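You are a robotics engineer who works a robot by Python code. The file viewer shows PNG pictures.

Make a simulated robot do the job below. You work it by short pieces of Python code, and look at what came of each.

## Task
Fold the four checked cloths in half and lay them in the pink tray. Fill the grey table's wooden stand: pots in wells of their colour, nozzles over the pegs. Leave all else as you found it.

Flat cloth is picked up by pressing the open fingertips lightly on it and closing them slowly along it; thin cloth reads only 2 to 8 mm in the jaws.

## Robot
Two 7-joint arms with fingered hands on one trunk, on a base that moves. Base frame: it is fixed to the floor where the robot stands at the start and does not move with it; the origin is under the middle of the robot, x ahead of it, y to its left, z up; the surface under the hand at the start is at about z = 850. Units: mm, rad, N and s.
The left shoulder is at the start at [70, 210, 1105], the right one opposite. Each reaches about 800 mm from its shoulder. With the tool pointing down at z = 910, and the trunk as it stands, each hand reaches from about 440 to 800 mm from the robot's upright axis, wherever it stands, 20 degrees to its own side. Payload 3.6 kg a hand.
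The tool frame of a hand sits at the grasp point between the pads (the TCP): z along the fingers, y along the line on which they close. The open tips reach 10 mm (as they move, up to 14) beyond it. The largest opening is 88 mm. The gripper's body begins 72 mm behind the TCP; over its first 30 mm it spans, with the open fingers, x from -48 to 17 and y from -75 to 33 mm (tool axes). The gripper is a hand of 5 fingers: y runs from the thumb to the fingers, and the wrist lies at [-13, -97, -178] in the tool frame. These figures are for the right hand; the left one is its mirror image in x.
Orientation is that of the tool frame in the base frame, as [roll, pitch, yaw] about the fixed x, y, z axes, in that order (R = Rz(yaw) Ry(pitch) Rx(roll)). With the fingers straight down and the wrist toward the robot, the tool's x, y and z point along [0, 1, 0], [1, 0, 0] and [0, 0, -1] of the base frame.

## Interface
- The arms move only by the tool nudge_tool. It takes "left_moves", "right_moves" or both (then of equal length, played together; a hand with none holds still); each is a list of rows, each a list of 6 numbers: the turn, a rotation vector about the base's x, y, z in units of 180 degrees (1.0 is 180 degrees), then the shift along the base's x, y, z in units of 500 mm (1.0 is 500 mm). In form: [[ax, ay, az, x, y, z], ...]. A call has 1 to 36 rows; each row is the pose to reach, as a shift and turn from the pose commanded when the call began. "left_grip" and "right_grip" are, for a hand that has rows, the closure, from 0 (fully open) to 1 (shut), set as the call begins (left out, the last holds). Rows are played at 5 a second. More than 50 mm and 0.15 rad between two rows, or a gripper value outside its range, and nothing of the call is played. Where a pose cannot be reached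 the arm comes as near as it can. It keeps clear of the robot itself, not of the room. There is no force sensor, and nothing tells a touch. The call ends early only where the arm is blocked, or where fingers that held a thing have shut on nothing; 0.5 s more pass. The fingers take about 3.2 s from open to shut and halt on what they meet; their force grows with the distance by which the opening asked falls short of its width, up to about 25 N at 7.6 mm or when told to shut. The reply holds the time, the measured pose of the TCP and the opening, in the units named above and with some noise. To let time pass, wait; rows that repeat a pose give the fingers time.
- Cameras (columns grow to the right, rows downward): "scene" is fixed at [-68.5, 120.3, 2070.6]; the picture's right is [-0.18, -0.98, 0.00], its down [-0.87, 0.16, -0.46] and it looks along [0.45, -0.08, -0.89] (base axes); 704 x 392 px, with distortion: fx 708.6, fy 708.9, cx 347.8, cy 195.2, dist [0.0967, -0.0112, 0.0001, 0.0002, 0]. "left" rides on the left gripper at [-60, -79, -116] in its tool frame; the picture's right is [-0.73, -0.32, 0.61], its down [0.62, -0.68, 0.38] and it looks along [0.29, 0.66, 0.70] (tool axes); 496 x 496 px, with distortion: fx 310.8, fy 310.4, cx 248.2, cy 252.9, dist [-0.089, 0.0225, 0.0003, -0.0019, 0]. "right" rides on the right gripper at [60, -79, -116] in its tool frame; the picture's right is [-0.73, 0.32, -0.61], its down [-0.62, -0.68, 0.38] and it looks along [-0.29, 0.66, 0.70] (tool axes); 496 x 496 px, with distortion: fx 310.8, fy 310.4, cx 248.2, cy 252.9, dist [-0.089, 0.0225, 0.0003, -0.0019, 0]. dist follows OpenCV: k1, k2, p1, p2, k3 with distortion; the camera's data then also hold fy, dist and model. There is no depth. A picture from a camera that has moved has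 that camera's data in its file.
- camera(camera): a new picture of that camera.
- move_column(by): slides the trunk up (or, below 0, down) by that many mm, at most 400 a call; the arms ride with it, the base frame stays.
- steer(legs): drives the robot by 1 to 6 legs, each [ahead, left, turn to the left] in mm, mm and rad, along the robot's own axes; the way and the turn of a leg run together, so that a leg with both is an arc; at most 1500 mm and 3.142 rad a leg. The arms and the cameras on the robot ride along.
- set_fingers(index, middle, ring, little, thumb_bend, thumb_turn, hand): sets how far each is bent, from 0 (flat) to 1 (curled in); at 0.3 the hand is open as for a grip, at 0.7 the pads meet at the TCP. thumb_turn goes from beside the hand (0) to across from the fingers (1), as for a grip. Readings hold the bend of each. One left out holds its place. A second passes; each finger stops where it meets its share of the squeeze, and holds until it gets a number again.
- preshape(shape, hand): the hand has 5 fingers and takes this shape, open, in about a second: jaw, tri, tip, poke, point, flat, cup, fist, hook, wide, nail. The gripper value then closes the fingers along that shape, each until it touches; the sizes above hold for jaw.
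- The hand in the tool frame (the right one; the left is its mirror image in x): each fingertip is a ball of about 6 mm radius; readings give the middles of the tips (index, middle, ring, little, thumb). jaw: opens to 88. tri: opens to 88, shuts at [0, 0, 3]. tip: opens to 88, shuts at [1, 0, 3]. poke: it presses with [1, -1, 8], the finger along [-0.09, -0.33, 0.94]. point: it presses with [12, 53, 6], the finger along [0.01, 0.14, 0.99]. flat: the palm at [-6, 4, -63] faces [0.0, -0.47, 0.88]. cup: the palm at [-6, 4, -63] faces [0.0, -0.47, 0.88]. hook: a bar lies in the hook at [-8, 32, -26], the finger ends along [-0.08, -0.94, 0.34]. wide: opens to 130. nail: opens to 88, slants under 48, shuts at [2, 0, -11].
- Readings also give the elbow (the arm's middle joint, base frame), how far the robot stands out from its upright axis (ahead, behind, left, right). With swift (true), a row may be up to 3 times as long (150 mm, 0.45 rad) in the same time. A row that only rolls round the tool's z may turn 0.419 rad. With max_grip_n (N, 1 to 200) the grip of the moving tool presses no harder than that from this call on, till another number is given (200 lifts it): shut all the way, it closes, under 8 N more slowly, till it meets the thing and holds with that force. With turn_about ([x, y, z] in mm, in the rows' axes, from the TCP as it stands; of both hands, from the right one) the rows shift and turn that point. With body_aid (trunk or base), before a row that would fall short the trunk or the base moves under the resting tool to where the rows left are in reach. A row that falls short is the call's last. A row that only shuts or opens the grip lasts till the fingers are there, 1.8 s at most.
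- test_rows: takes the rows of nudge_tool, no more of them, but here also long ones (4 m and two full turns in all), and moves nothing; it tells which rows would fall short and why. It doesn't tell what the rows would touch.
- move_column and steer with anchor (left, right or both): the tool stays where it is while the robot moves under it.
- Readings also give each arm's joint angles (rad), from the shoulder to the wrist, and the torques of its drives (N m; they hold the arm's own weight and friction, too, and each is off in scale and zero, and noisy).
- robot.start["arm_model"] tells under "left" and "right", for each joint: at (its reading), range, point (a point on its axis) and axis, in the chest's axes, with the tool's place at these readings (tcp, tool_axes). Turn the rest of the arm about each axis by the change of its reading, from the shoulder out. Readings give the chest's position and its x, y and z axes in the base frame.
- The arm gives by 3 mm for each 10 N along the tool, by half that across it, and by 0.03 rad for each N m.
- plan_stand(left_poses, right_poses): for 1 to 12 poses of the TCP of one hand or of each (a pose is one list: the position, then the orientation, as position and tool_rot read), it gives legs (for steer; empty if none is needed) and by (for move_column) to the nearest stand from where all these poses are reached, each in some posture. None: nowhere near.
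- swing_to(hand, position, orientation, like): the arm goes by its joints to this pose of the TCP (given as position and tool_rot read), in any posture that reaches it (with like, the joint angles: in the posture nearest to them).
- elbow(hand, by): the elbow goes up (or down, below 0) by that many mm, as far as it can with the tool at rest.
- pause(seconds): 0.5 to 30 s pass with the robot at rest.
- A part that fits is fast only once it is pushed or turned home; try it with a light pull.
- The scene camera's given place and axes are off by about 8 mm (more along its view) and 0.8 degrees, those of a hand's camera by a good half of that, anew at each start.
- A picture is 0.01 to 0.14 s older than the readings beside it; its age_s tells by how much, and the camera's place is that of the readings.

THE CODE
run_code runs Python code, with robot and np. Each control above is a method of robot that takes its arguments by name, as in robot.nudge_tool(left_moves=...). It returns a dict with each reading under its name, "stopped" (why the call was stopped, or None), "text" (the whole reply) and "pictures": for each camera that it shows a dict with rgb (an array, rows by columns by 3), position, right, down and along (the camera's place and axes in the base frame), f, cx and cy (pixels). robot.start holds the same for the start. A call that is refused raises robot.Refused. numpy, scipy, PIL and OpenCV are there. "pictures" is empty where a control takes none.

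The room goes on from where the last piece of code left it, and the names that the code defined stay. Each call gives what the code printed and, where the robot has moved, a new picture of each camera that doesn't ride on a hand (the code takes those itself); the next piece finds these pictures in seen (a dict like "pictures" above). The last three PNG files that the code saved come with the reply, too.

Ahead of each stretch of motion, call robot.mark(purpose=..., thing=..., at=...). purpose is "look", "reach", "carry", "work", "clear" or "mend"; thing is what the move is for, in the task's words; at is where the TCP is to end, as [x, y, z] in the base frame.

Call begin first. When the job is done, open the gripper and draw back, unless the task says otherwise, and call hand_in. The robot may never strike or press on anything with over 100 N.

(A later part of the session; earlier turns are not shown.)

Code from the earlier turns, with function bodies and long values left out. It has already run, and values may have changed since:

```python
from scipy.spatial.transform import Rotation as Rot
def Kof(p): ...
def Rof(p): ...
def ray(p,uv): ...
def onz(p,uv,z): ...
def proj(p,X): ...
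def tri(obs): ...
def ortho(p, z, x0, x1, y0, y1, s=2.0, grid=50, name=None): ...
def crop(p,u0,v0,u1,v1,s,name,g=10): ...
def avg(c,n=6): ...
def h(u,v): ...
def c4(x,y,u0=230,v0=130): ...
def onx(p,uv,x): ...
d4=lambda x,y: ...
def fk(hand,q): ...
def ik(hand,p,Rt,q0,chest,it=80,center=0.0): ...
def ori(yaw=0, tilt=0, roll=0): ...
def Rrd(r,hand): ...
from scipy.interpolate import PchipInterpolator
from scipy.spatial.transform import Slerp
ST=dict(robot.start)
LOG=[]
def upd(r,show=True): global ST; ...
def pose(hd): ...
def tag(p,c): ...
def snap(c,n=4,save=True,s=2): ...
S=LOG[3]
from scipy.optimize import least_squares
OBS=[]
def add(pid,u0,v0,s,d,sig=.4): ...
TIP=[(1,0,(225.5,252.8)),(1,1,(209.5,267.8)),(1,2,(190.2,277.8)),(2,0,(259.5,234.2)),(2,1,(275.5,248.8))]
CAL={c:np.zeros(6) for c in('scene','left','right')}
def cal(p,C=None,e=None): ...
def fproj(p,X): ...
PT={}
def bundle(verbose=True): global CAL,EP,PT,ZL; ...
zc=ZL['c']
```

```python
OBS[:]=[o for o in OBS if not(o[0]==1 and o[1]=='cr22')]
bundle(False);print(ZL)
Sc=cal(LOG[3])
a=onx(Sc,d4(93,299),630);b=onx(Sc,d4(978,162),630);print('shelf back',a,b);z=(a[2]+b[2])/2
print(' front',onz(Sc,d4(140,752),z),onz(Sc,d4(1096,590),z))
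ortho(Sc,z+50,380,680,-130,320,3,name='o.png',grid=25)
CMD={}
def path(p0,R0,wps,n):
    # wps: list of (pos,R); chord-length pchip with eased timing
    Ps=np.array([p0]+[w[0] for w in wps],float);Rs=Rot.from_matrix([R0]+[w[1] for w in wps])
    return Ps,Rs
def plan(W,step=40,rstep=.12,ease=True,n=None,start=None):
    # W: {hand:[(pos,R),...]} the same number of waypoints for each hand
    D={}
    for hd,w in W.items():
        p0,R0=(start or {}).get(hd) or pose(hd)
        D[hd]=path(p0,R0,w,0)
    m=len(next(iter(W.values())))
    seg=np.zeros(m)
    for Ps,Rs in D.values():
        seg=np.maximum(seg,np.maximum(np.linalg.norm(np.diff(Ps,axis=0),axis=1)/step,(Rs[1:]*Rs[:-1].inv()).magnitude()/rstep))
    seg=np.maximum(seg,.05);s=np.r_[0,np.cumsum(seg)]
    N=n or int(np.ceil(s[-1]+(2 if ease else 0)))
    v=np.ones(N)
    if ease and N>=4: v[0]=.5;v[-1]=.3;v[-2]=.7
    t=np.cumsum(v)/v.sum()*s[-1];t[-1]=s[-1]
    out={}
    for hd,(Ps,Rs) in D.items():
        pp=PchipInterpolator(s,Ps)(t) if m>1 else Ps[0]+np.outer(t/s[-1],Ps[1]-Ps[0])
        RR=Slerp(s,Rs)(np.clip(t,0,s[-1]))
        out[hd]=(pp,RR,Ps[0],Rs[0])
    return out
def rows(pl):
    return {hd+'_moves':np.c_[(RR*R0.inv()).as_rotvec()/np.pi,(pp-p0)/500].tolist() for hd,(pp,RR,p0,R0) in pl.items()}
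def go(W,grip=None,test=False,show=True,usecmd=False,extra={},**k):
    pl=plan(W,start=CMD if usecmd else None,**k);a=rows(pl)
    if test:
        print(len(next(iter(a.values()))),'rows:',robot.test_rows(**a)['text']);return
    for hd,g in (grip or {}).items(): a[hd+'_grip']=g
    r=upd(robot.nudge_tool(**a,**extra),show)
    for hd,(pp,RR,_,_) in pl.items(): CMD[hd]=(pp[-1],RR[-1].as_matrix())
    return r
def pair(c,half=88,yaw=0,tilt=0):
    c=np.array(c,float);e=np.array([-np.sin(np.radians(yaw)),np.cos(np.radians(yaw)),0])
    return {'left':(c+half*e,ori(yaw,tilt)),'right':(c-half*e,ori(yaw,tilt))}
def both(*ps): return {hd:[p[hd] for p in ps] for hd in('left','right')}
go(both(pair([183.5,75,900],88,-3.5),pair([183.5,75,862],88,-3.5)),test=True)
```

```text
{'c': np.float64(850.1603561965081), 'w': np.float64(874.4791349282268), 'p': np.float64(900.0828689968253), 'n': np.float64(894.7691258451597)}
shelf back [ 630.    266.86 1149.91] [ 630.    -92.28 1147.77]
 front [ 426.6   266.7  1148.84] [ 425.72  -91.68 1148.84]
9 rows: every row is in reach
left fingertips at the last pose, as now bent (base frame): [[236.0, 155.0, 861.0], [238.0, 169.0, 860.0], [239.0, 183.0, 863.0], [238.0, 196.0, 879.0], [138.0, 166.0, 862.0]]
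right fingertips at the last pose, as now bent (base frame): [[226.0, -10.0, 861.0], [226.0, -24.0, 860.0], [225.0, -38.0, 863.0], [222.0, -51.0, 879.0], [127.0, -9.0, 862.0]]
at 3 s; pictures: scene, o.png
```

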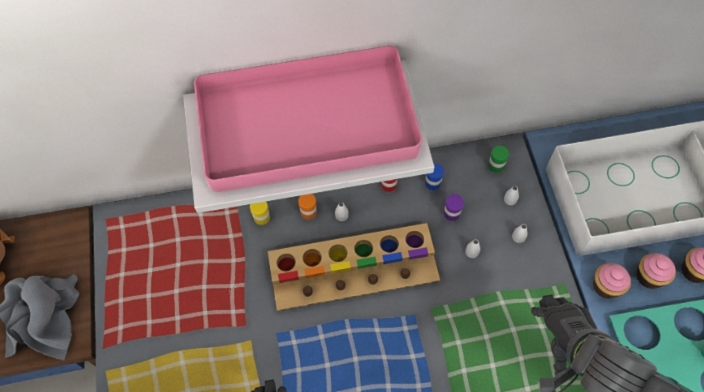

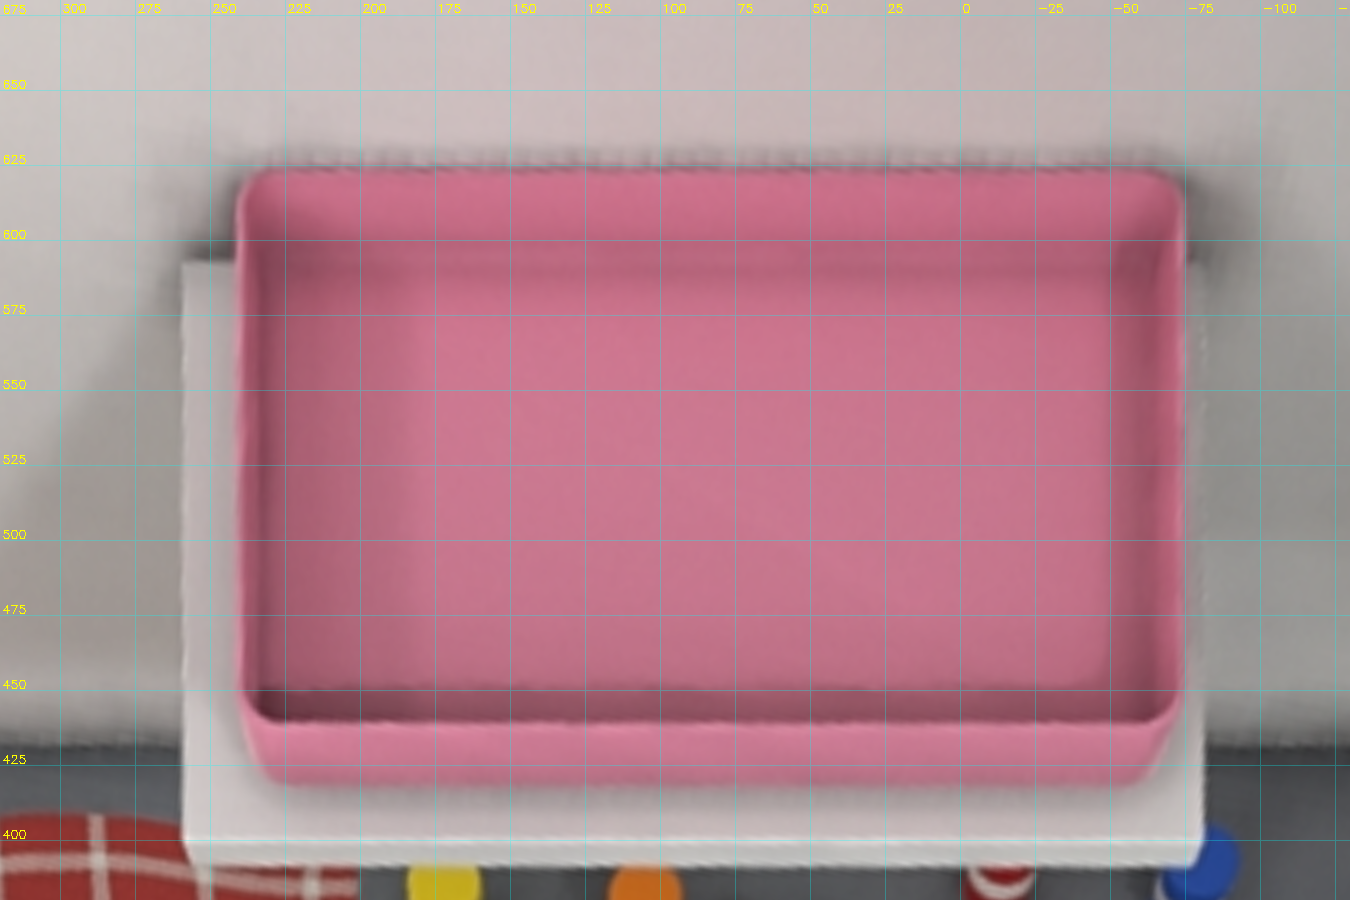

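```python
robot.mark(purpose='reach',thing='blue checked cloth',at=[189,163,862])
r=go(both(pair([183.5,75,915],92,-3.5),pair([183.5,75,874],88,-3.5)),grip={'left':.38,'right':.38})
def fing():
    for hd in('left','right'):
        p,R=pose(hd)
        print(hd,'tips',ST[hd+'_fingertips'],'bend',ST[hd+'_bend'],'tq',ST[hd+'_joint torques'])
        print('    world z',(np.array(ST[hd+'_fingertips'])@R.T+p)[:,2])
fing()
for c in('left','right'): snap(c)
```

```text
Traceback (most recent call last):
  File "code10", line 3, in <module>
    r=go(both(pair([183.5,75,915],92,-3.5),pair([183.5,75,874],88,-3.5)),grip={'left':.38,'right':.38})
  File "code9", line 41, in go
    r=upd(robot.nudge_tool(**a,**extra),show)
          ~~~~~~~~~~~~~~~~^^^^^^^^^^^^^
Refused: row 2 steps farther than a row can; nothing moved
at 3 s; pictures: scene
```

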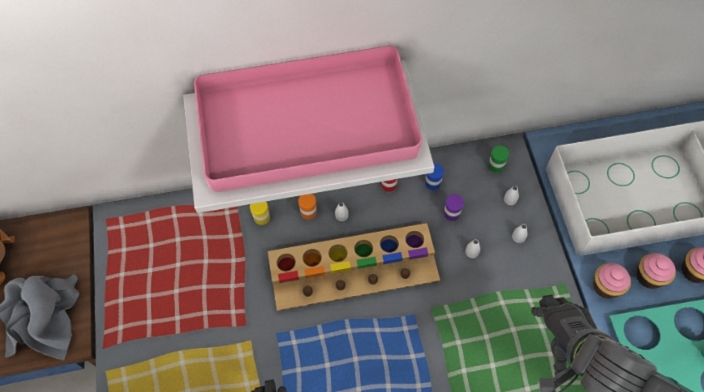

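```python
def plan(W,step=42,rstep=.125,ease=True,n=None,start=None):
    D={}
    for hd,w in W.items():
        p0,R0=(start or {}).get(hd) or pose(hd)
        D[hd]=path(p0,R0,w,0)
    m=len(next(iter(W.values())))
    def segs(DD):
        return np.max([np.maximum(np.linalg.norm(np.diff(Ps,axis=0),axis=1)/step,(Rs[1:]*Rs[:-1].inv()).magnitude()/rstep) for Ps,Rs in DD.values()],0)
    s=np.r_[0,np.cumsum(np.maximum(segs(D),.05))]
    def ev(t):
        t=np.clip(t,0,s[-1])
        return {hd:(PchipInterpolator(s,Ps)(t),Slerp(s,Rs)(t)) for hd,(Ps,Rs) in D.items()}
    td=np.linspace(0,s[-1],400);sd=np.r_[0,np.cumsum(segs(ev(td))+1e-9)]
    N=n or max(1,int(np.ceil(sd[-1]+(1.5 if ease else 0))))
    v=np.ones(N)
    if ease and N>=3: v[0]=.5;v[-1]=.3;v[-2]=.7
    t=np.interp(np.cumsum(v)/v.sum()*sd[-1],sd,td);t[-1]=s[-1]
    return {hd:(pp,RR,D[hd][0][0],D[hd][1][0]) for hd,(pp,RR) in ev(t).items()}
robot.mark(purpose='reach',thing='blue checked cloth',at=[189,163,862])
r=go(both(pair([183.5,75,915],92,-3.5),pair([183.5,75,874],88,-3.5)),grip={'left':.38,'right':.38})
def fing():
    for hd in('left','right'):
        p,R=pose(hd)
        print(hd,'tips',ST[hd+'_fingertips'],'bend',ST[hd+'_bend'],'tq',ST[hd+'_joint torques'])
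        print('    world z',(np.array(ST[hd+'_fingertips'])@R.T+p)[:,2])
fing()
for c in('left','right'): snap(c)
```

```text
stopped: None | t 5.9 | base [-318.7, 62.0, -0.001] chest [-314.2, 61.5, 1104.8]
  left [188.7, 163.4, 873.8] [3.138, 0.003, 1.508] w 57.1 elb [5.0, 433.0, 1179.0] q [1.918, 0.632, -2.154, 2.086, 0.906, -1.045, 1.655]
  right [176.8, -12.5, 874.9] [3.142, -0.002, 1.513] w 56.6 elb [22.0, -282.0, 1172.0] q [1.862, 0.531, -2.07, 2.084, -2.211, 1.215, -1.332]
left tips [[-5.5, 34.6, 3.4], [9.1, 34.1, 3.5], [22.7, 33.9, 0.3], [34.6, 36.2, -9.8], [-0.2, -34.4, 3.0]] bend [0.45, 0.45, 0.45, 0.45, 0.44, 0.99] tq [12.39, -0.87, 5.75, -0.52, -0.47, 0.13, -0.06]
    world z [870.54 870.4  873.55 883.63 870.68]
right tips [[5.2, 33.4, 3.7], [-8.5, 32.9, 2.3], [-23.3, 33.7, -0.3], [-34.3, 36.2, -9.9], [0.5, -33.5, 3.0]] bend [0.45, 0.45, 0.45, 0.45, 0.44, 0.99] tq [14.64, 0.17, 5.46, -0.64, -0.38, 0.07, 0.02]
    world z [871.2  872.57 875.14 884.72 871.91]
pic left 6 [106.9 108.1 989.2]
pic right 7 [101.5  51.  991. ]
at 6 s; pictures: scene, left.png, right.png
```

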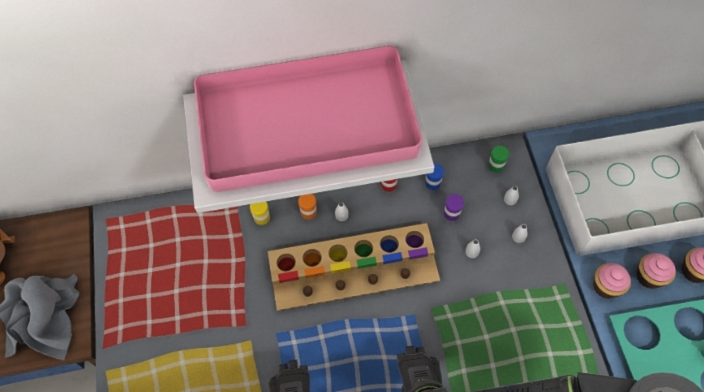

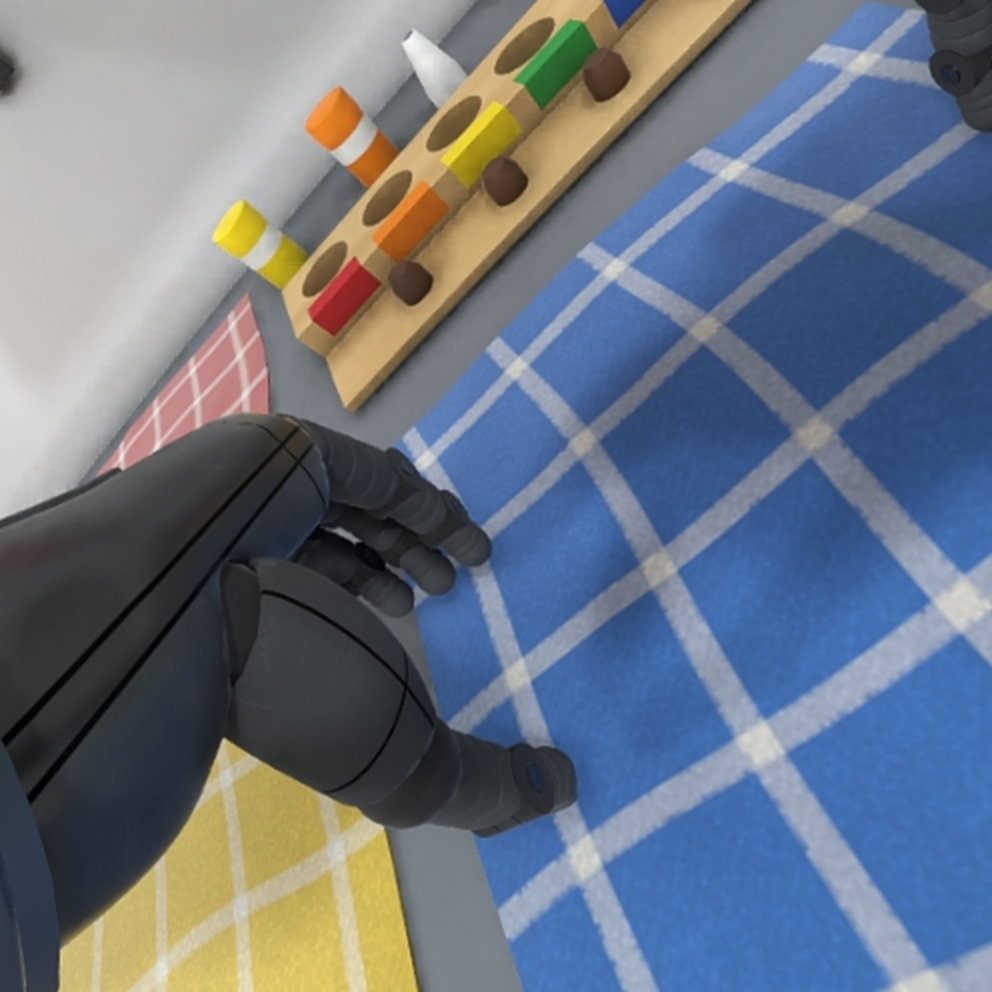

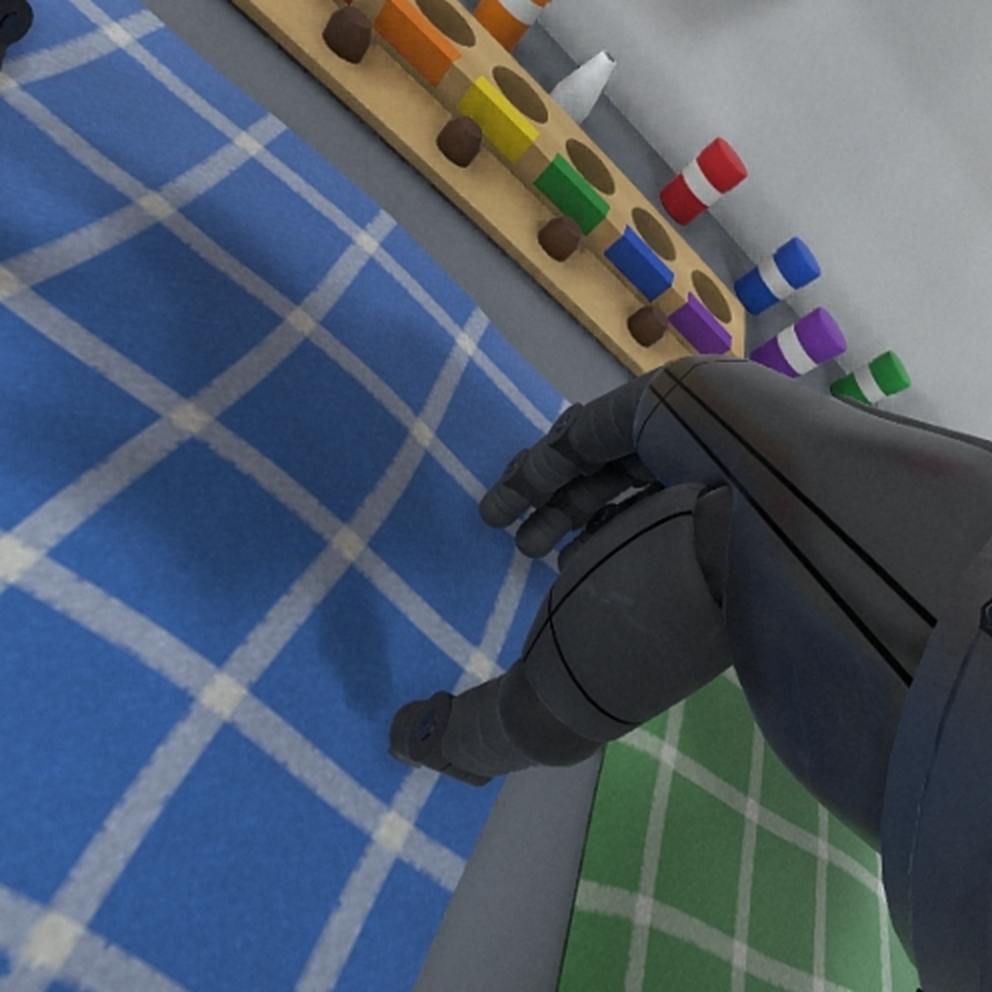

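```python
add(6,0,0,2,dict(cb01=(517,368),cb02=(612,268),cb03=(733,170),cb04=(862,62),cb11=(583,443),cb12=(707,328),cb13=(848,215),cb20=(516,677),cb21=(657,568),cb22=(815,433),cb30=(583,858),cb31=(760,746),cb32=(965,605),cb00=(424,460),wR=(326,268),wO=(388,197),wY=(454,123),wG=(525,45)),.7)
add(7,0,0,2,dict(cb00=(118,35),cb01=(248,143),cb02=(368,241),cb03=(465,345),cb11=(153,205),cb12=(300,321),cb13=(423,432),cb22=(188,417),cb23=(347,544),cb24=(481,666),cb32=(10,558),cb33=(224,696),cb34=(390,833),wY=(521,94),wG=(590,166),wB=(654,233),wP=(712,296)),.7)
add(4,0,0,2,dict(cb20=(654,571),cb21=(752,504),cb30=(707,676),cb31=(819,602),cb32=(938,523)),.7)
TIP+= [(6,0,h(471,546)),(6,1,h(435,574)),(6,2,h(394,596)),(7,0,h(499,507)),(7,1,h(535,537))]
bundle()
print({k:v for k,v in PT.items() if k[:2]=='cb'})
ortho(cal(LOG[7]),850,30,330,-100,220,3,name='d.png')
```

```text
rms 0.45869947660713056 {'c': np.float64(850.276595124666), 'w': np.float64(874.6303071997555), 'p': np.float64(900.1762909247087), 'n': np.float64(894.8379583385689)}
scene [ 1.78 -1.34 -6.63 -3.14 -9.46 12.73] sd [5.3  5.76 2.01 4.41 4.02 1.93]
left [ 1.63 -6.05 -4.05  5.97 10.76  1.5 ] sd [0.57 0.56 1.21 2.25 2.39 1.87]
right [ 2.52  1.44 -3.42 -7.6  -1.38  2.38] sd [0.6  0.64 1.25 2.72 2.36 1.94]
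  tip 1 0 [-0.62  0.17]
  tip 1 1 [ 0.17 -1.67]
  tip 1 2 [0.1  1.52]
  tip 2 0 [ 0.32 -0.08]
  tip 2 1 [-0.29  0.16]
  tip 6 0 [-0.49 -1.79]
  tip 6 1 [-0.13  0.14]
  tip 6 2 [0.62 1.4 ]
  tip 7 0 [0.02 0.54]
  tip 7 1 [ 0.5  -0.07]
cb22 [189.6   69.71 850.42] [1.   0.57 1.28]
cg22 [ 189.52 -214.62  850.25] [1.11 0.83 1.35]
n1 [517.85  39.16 894.88] [1.33 0.63 1.2 ]
n2 [ 397.03 -185.92  894.79] [1.35 0.71 1.21]
n3 [ 489.3  -286.51  894.85] [1.28 0.77 1.21]
n4 [ 410.11 -279.4   894.84] [1.2  0.74 1.22]
pB [ 550.89 -148.67  900.26] [1.33 0.7  1.15]
pG [ 565.   -279.11  900.12] [1.42 0.84 1.16]
pO [534.54 100.27 900.23] [1.34 0.65 1.15]
pP [ 480.19 -168.16  900.14] [1.4  0.73 1.15]
pR [564.06 -63.45 900.15] [1.53 0.79 1.14]
pY [540.3  190.23 900.16] [1.41 0.8  1.14]
sFL [458.88 187.32 874.66] [1.2  0.7  1.09]
sFR [ 458.75 -112.83  874.68] [1.34 0.7  1.1 ]
wB [431.03 -34.82 874.58] [1.23 0.59 1.09]
wG [430.98  13.11 874.6 ] [1.23 0.58 1.09]
wO [430.64 109.05 874.61] [1.13 0.57 1.08]
wP [431.18 -82.8  874.61] [1.26 0.64 1.1 ]
wR [430.61 156.89 874.65] [1.14 0.63 1.08]
wY [430.71  61.11 874.64] [1.12 0.55 1.08]
{'cb00': array([290.59, 165.7 , 850.02]), 'cb01': array([290.36, 116.33, 850.5 ]), 'cb02': array([291.83,  67.35, 850.46]), 'cb03': array([284.58,  17.65, 850.08]), 'cb04': array([277.79, -31.56, 850.3 ]), 'cb10': array([240.81, 164.83, 850.01]), 'cb11': array([239.53, 115.25, 851.1 ]), 'cb12': array([240.63,  65.36, 850.07]), 'cb13': array([234.89,  15.99, 850.05]), 'cb20': array([192.08, 170.67, 850.34]), 'cb21': array([189.84, 120.83, 850.21]), 'cb22': array([189.6 ,  69.71, 850.42]), 'cb23': array([185.56,  19.15, 850.44]), 'cb30': array([142.66, 175.66, 850.13]), 'cb31': array([140.64, 126.1 , 850.47]), 'cb32': array([138.99,  76.82, 850.11]), 'cbFL': array([312.1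, 194.5, 850.1]), 'cbFR': array([298.79, -54.57, 850.37])}
at 6 s; pictures: d.png
```

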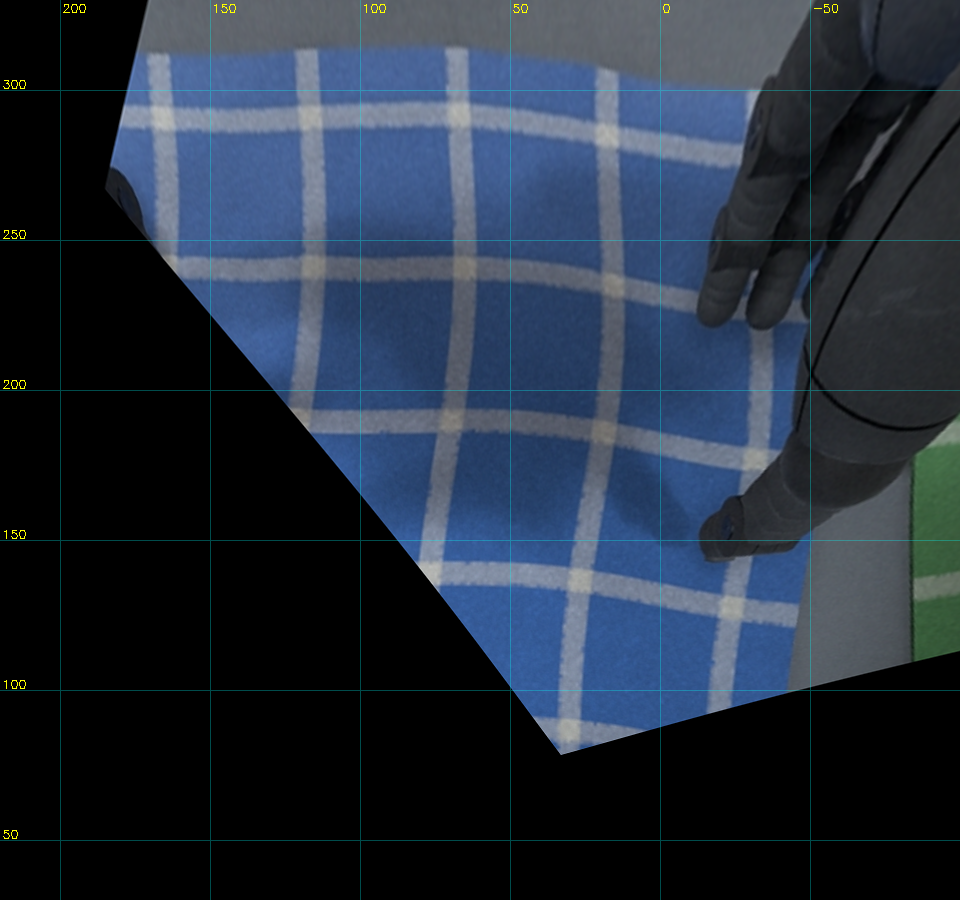

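```python
robot.mark(purpose='reach',thing='blue checked cloth',at=[188,163,857.5])
r=go(both(pair([183,75,857.5],88,-3.5)),step=8,usecmd=True)
fing()
for c in('left','right'): snap(c)
```

```text
stopped: None | t 7.2 | base [-318.7, 62.0, -0.001] chest [-315.5, 61.3, 1105.0]
  left [187.6, 162.9, 860.6] [3.136, 0.003, 1.508] w 54.7 elb [8.0, 431.0, 1170.0] q [1.88, 0.627, -2.159, 2.077, 0.862, -1.044, 1.677]
  right [176.2, -12.5, 860.4] [3.138, -0.002, 1.513] w 55.4 elb [25.0, -280.0, 1162.0] q [1.829, 0.52, -2.086, 2.072, -2.255, 1.208, -1.309]
left tips [[-5.2, 31.8, 4.1], [9.1, 34.1, 3.5], [23.8, 29.4, 0.6], [34.5, 30.7, -10.5], [-0.3, -31.9, 3.4]] bend [0.46, 0.45, 0.49, 0.5, 0.45, 1.0] tq [9.83, -0.67, 3.67, -0.22, -0.08, 0.06, -0.15]
    world z [856.69 857.26 860.09 871.17 857.02]
right tips [[5.7, 33.8, 4.1], [-8.5, 32.9, 2.3], [-23.0, 30.8, 0.2], [-34.7, 31.1, -10.8], [0.2, -32.5, 3.8]] bend [0.45, 0.45, 0.48, 0.49, 0.45, 0.99] tq [12.36, -0.6, 4.37, -0.31, -0.07, -0.09, -0.02]
    world z [856.43 858.2  860.26 871.24 856.48]
pic left 8 [105.5 107.6 975.8]
pic right 9 [100.4  51.  976.2]
at 7 s; pictures: scene, left.png, right.png
```

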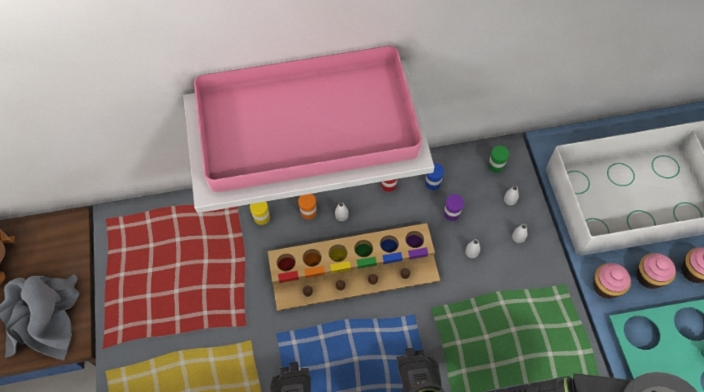

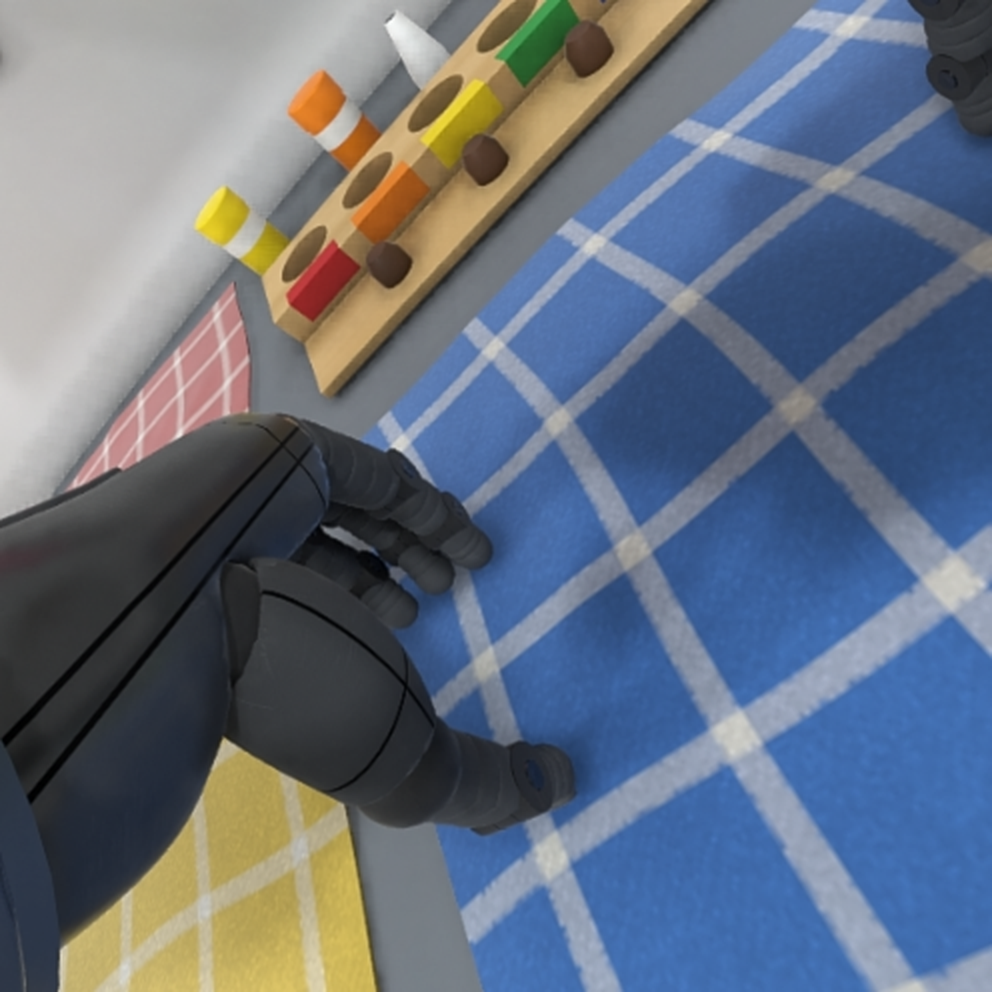

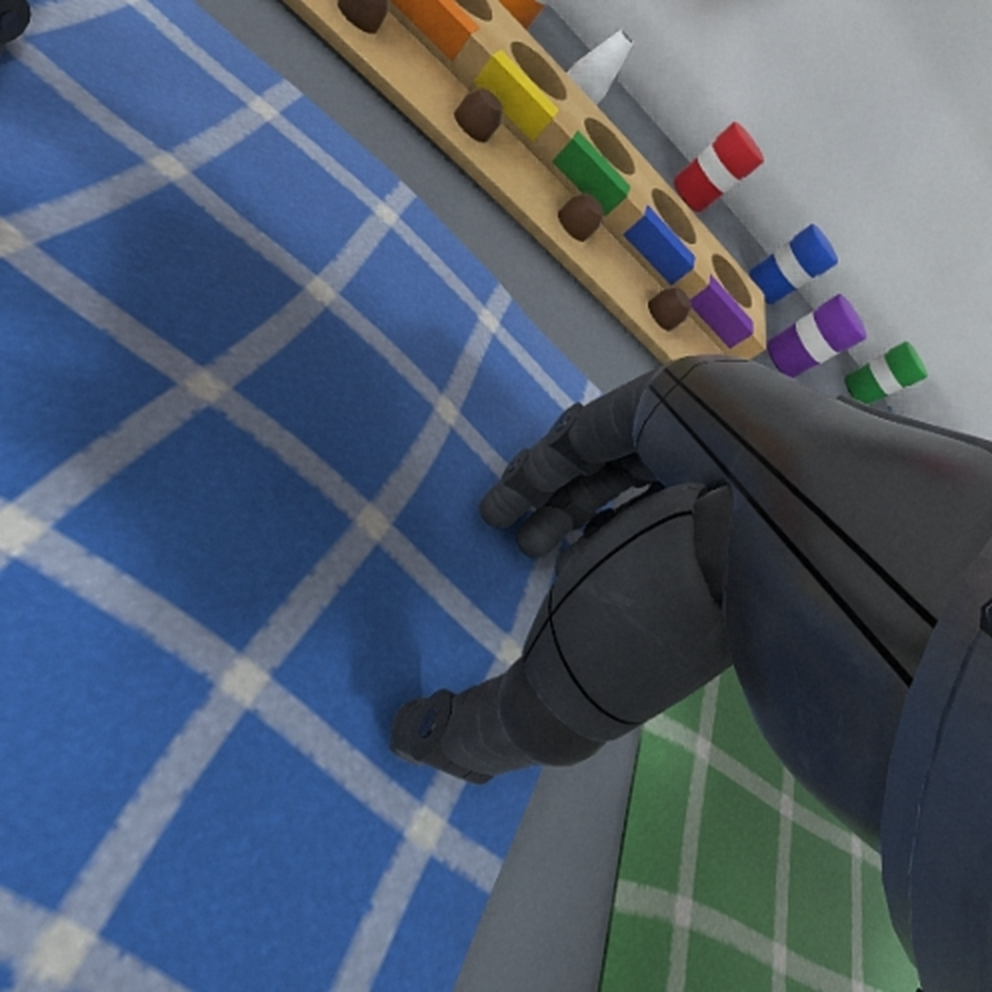

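```python
robot.mark(purpose='work',thing='blue checked cloth',at=[188,163,860])
def hold(n,hands=('left','right'),dz=0,**k):
    a={hd+'_moves':[[0,0,0,0,0,dz*(i+1)/n/500] for i in range(n)] for hd in hands}
    r=upd(robot.nudge_tool(**a,**k))
    for hd in hands:
        if hd in CMD: CMD[hd]=(CMD[hd][0]+[0,0,dz],CMD[hd][1])
    return r
r=hold(10,dz=.5,left_grip=1,right_grip=1)
fing()
for c in('left','right'): snap(c)
```

```text
stopped: None | t 11.0 | base [-318.7, 62.0, -0.001] chest [-315.9, 61.0, 1104.9]
  left [188.1, 162.6, 862.2] [3.133, 0.005, 1.508] w 3.4 elb [8.0, 432.0, 1170.0] q [1.881, 0.627, -2.159, 2.077, 0.859, -1.044, 1.677]
  right [175.9, -13.1, 860.5] [3.14, -0.004, 1.511] w 1.2 elb [25.0, -281.0, 1162.0] q [1.829, 0.522, -2.084, 2.072, -2.253, 1.208, -1.311]
left tips [[-4.4, 14.1, 3.7], [8.4, 0.0, 0.4], [23.3, 1.6, 0.0], [36.2, 4.7, -9.8], [-5.0, 5.6, -2.7]] bend [0.62, 0.73, 0.71, 0.71, 0.75, 1.0] tq [7.52, -0.68, 2.22, 0.01, 0.36, 0.09, -0.21]
    world z [858.64 861.76 862.1  871.86 864.97]
right tips [[9.0, 10.4, 3.2], [-9.2, 0.1, -0.3], [-23.2, 1.9, 0.2], [-35.4, 2.9, -10.7], [3.8, 4.6, -1.9]] bend [0.65, 0.73, 0.71, 0.71, 0.75, 1.0] tq [12.89, -0.51, 4.74, -0.16, -0.09, -0.16, 0.02]
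    world z [857.35 860.76 860.21 871.06 862.42]
pic left 10 [105.6 107.5 976.9]
pic right 11 [100.5  50.4 976.6]
at 11 s; pictures: scene, left.png, right.png
```

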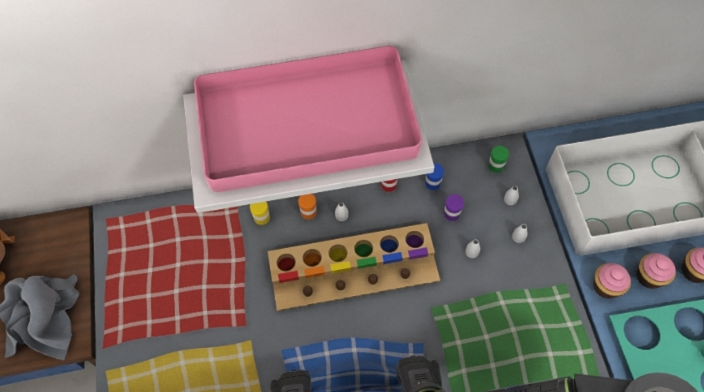

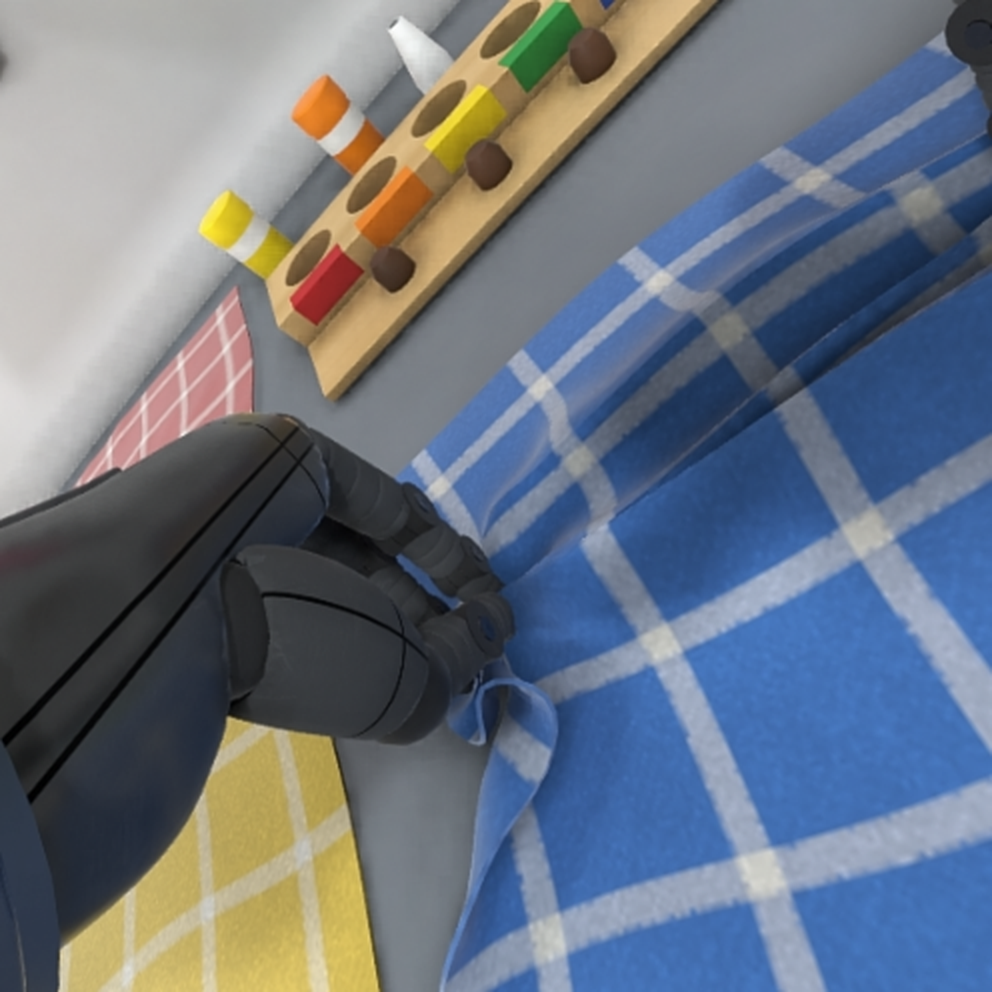

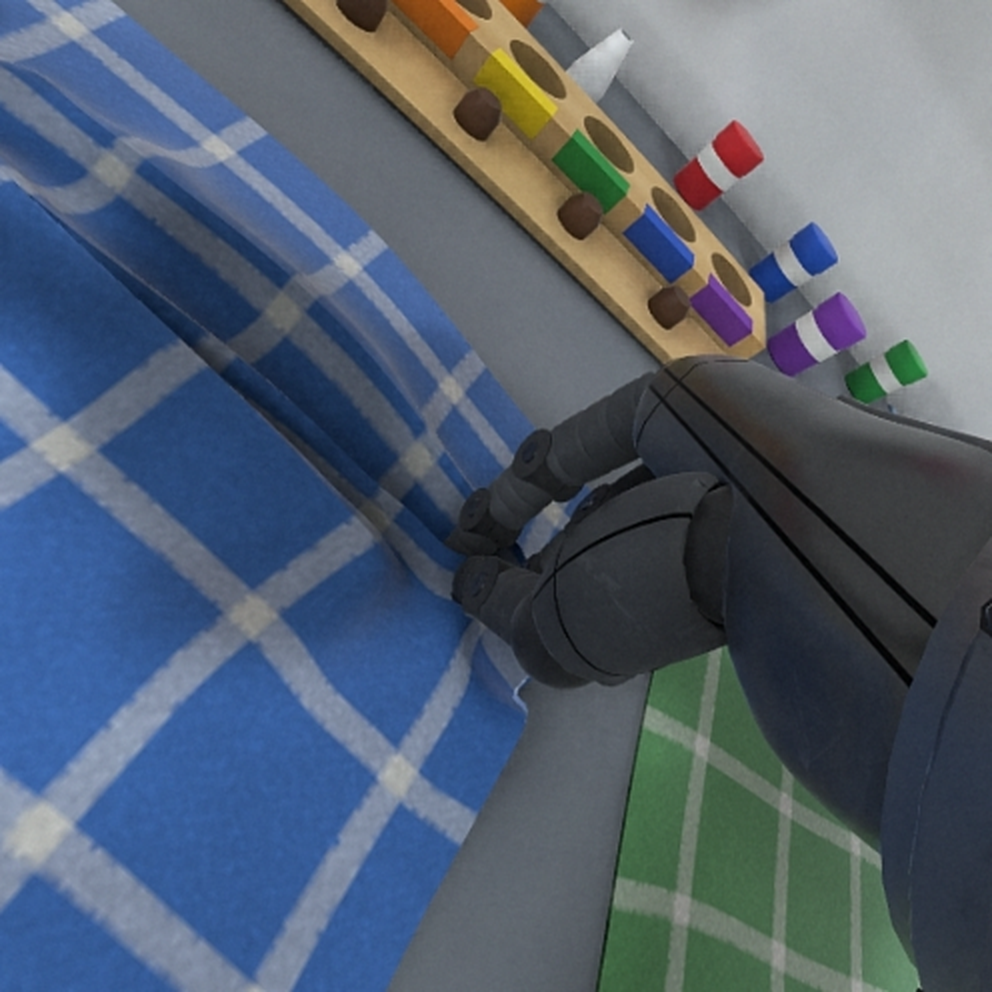

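```python
robot.mark(purpose='work',thing='blue checked cloth',at=[188,163,1050])
r=go(both(pair([184,75,905],89,-3)),step=14,usecmd=True)
fing()
for c in('left','right'): snap(c)
```

```text
stopped: None | t 13.2 | base [-318.7, 62.0, -0.001] chest [-314.3, 61.5, 1104.0]
  left [187.3, 164.1, 905.5] [3.14, 0.005, 1.517] w 0.2 elb [-4.0, 437.0, 1197.0] q [1.993, 0.649, -2.128, 2.105, 1.007, -1.068, 1.607]
  right [178.0, -13.1, 906.2] [-3.142, -0.002, 1.513] w 0.5 elb [14.0, -288.0, 1187.0] q [1.923, 0.552, -2.025, 2.093, -2.122, 1.236, -1.389]
left tips [[-3.8, 13.6, 5.3], [9.3, -2.7, -0.9], [22.5, 0.7, 0.7], [34.8, 2.4, -10.3], [-5.0, 5.6, -2.7]] bend [0.61, 0.74, 0.71, 0.72, 0.78, 1.0] tq [12.26, -0.79, 6.09, -0.49, -0.47, -0.01, 0.01]
    world z [900.24 906.35 904.69 915.63 908.23]
right tips [[10.5, 9.9, 3.5], [-7.9, -0.9, 1.2], [-23.5, 0.9, 0.8], [-35.7, 2.0, -10.0], [4.8, 4.5, -2.1]] bend [0.64, 0.73, 0.71, 0.71, 0.76, 1.0] tq [14.01, -0.49, 5.43, -1.16, -0.36, 0.08, 0.01]
    world z [902.73 904.98 905.35 916.13 908.31]
pic left 12 [ 106.1  108.2 1021. ]
pic right 13 [ 102.6   50.4 1022.3]
at 13 s; pictures: scene, left.png, right.png
```

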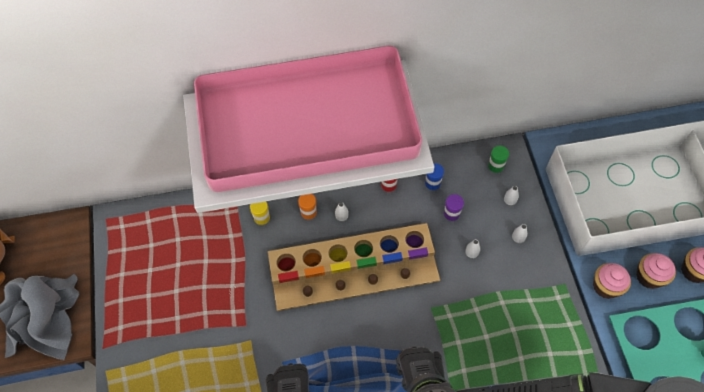

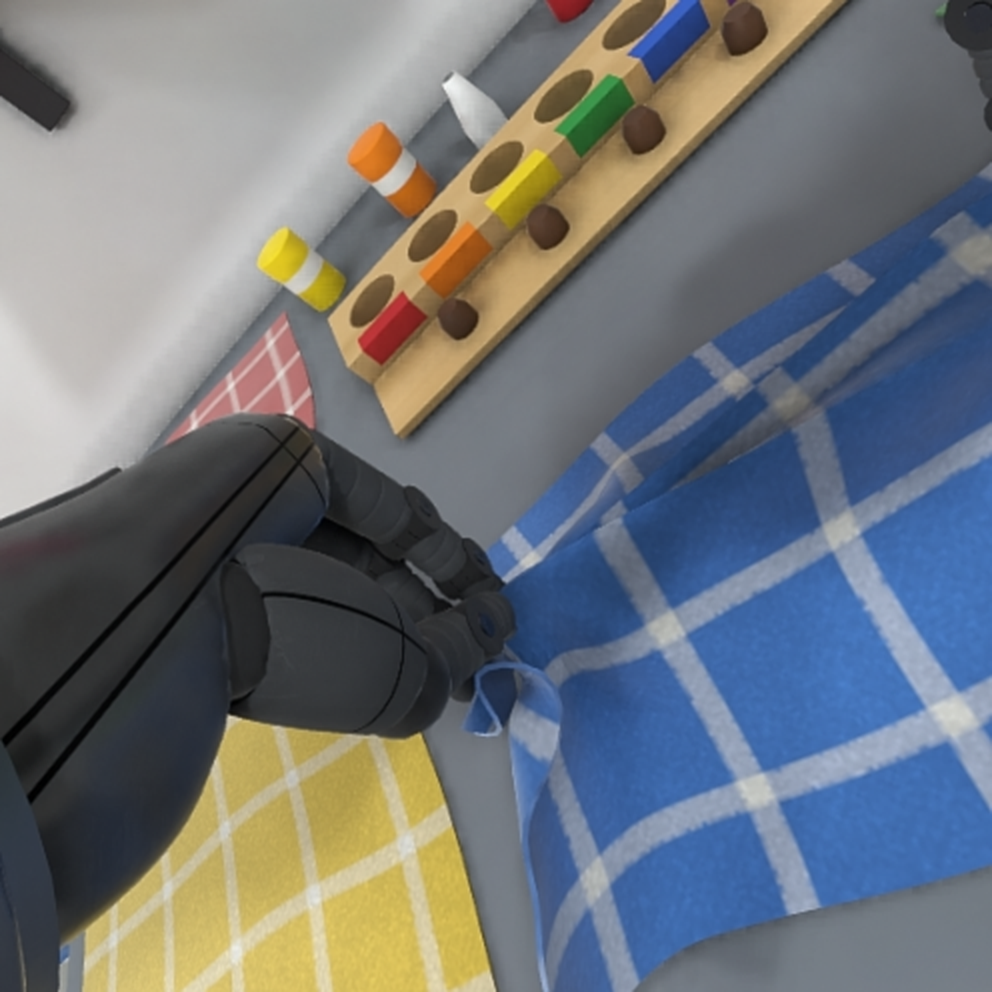

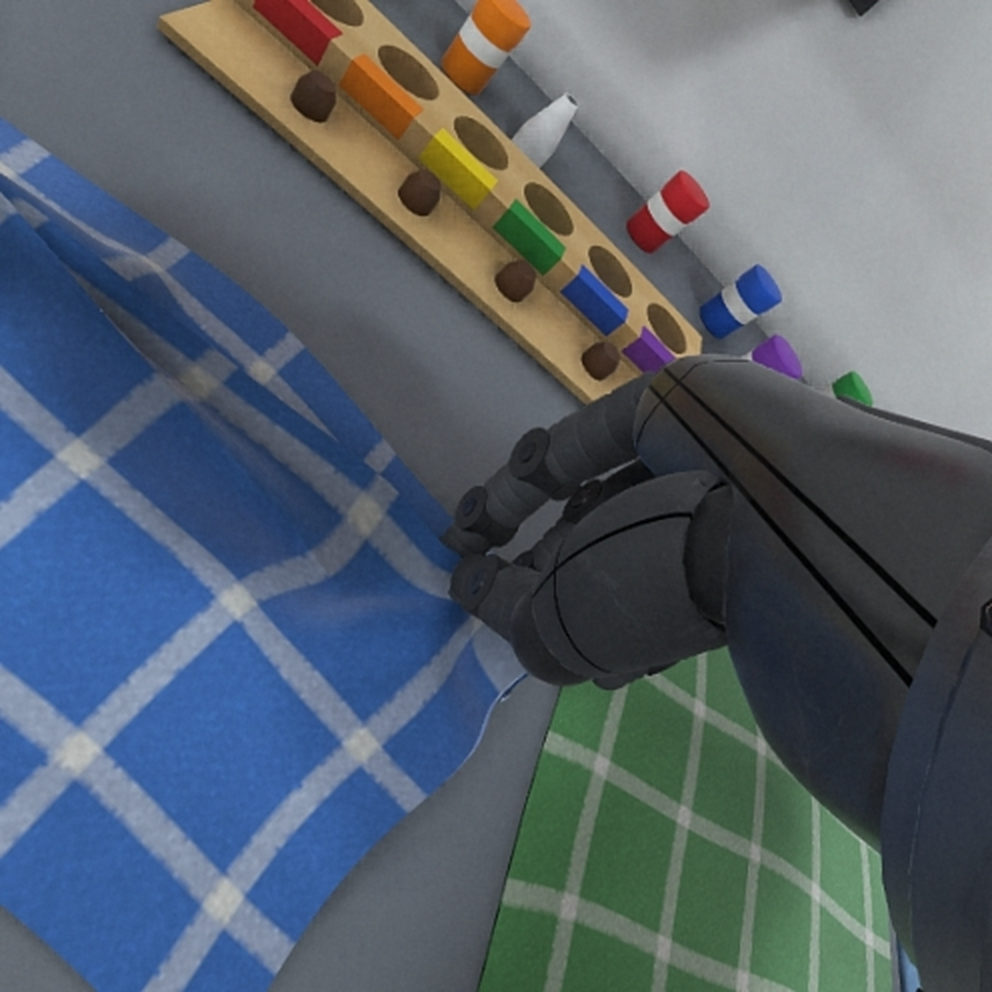

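```python
robot.mark(purpose='carry',thing='blue checked cloth',at=[550,171,1175])
r=upd(robot.move_column(by=220))
for c in('left','right'): snap(c)
```

```text
stopped: None | t 16.3 | base [-318.7, 62.0, -0.001] chest [-313.7, 61.5, 1324.7]
  left [187.7, 164.2, 1124.6] [3.14, 0.005, 1.517] w 0.2 elb [-4.0, 436.0, 1417.0] q [1.993, 0.646, -2.133, 2.105, 1.004, -1.065, 1.613]
  right [178.2, -13.5, 1125.4] [-3.142, -0.003, 1.513] w 0.5 elb [14.0, -287.0, 1410.0] q [1.934, 0.546, -2.042, 2.094, -2.122, 1.223, -1.381]
pic left 14 [ 106.5   108.6  1240.47]
pic right 15 [ 102.8   49.7 1242.2]
at 17 s; pictures: scene, left.png, right.png
```

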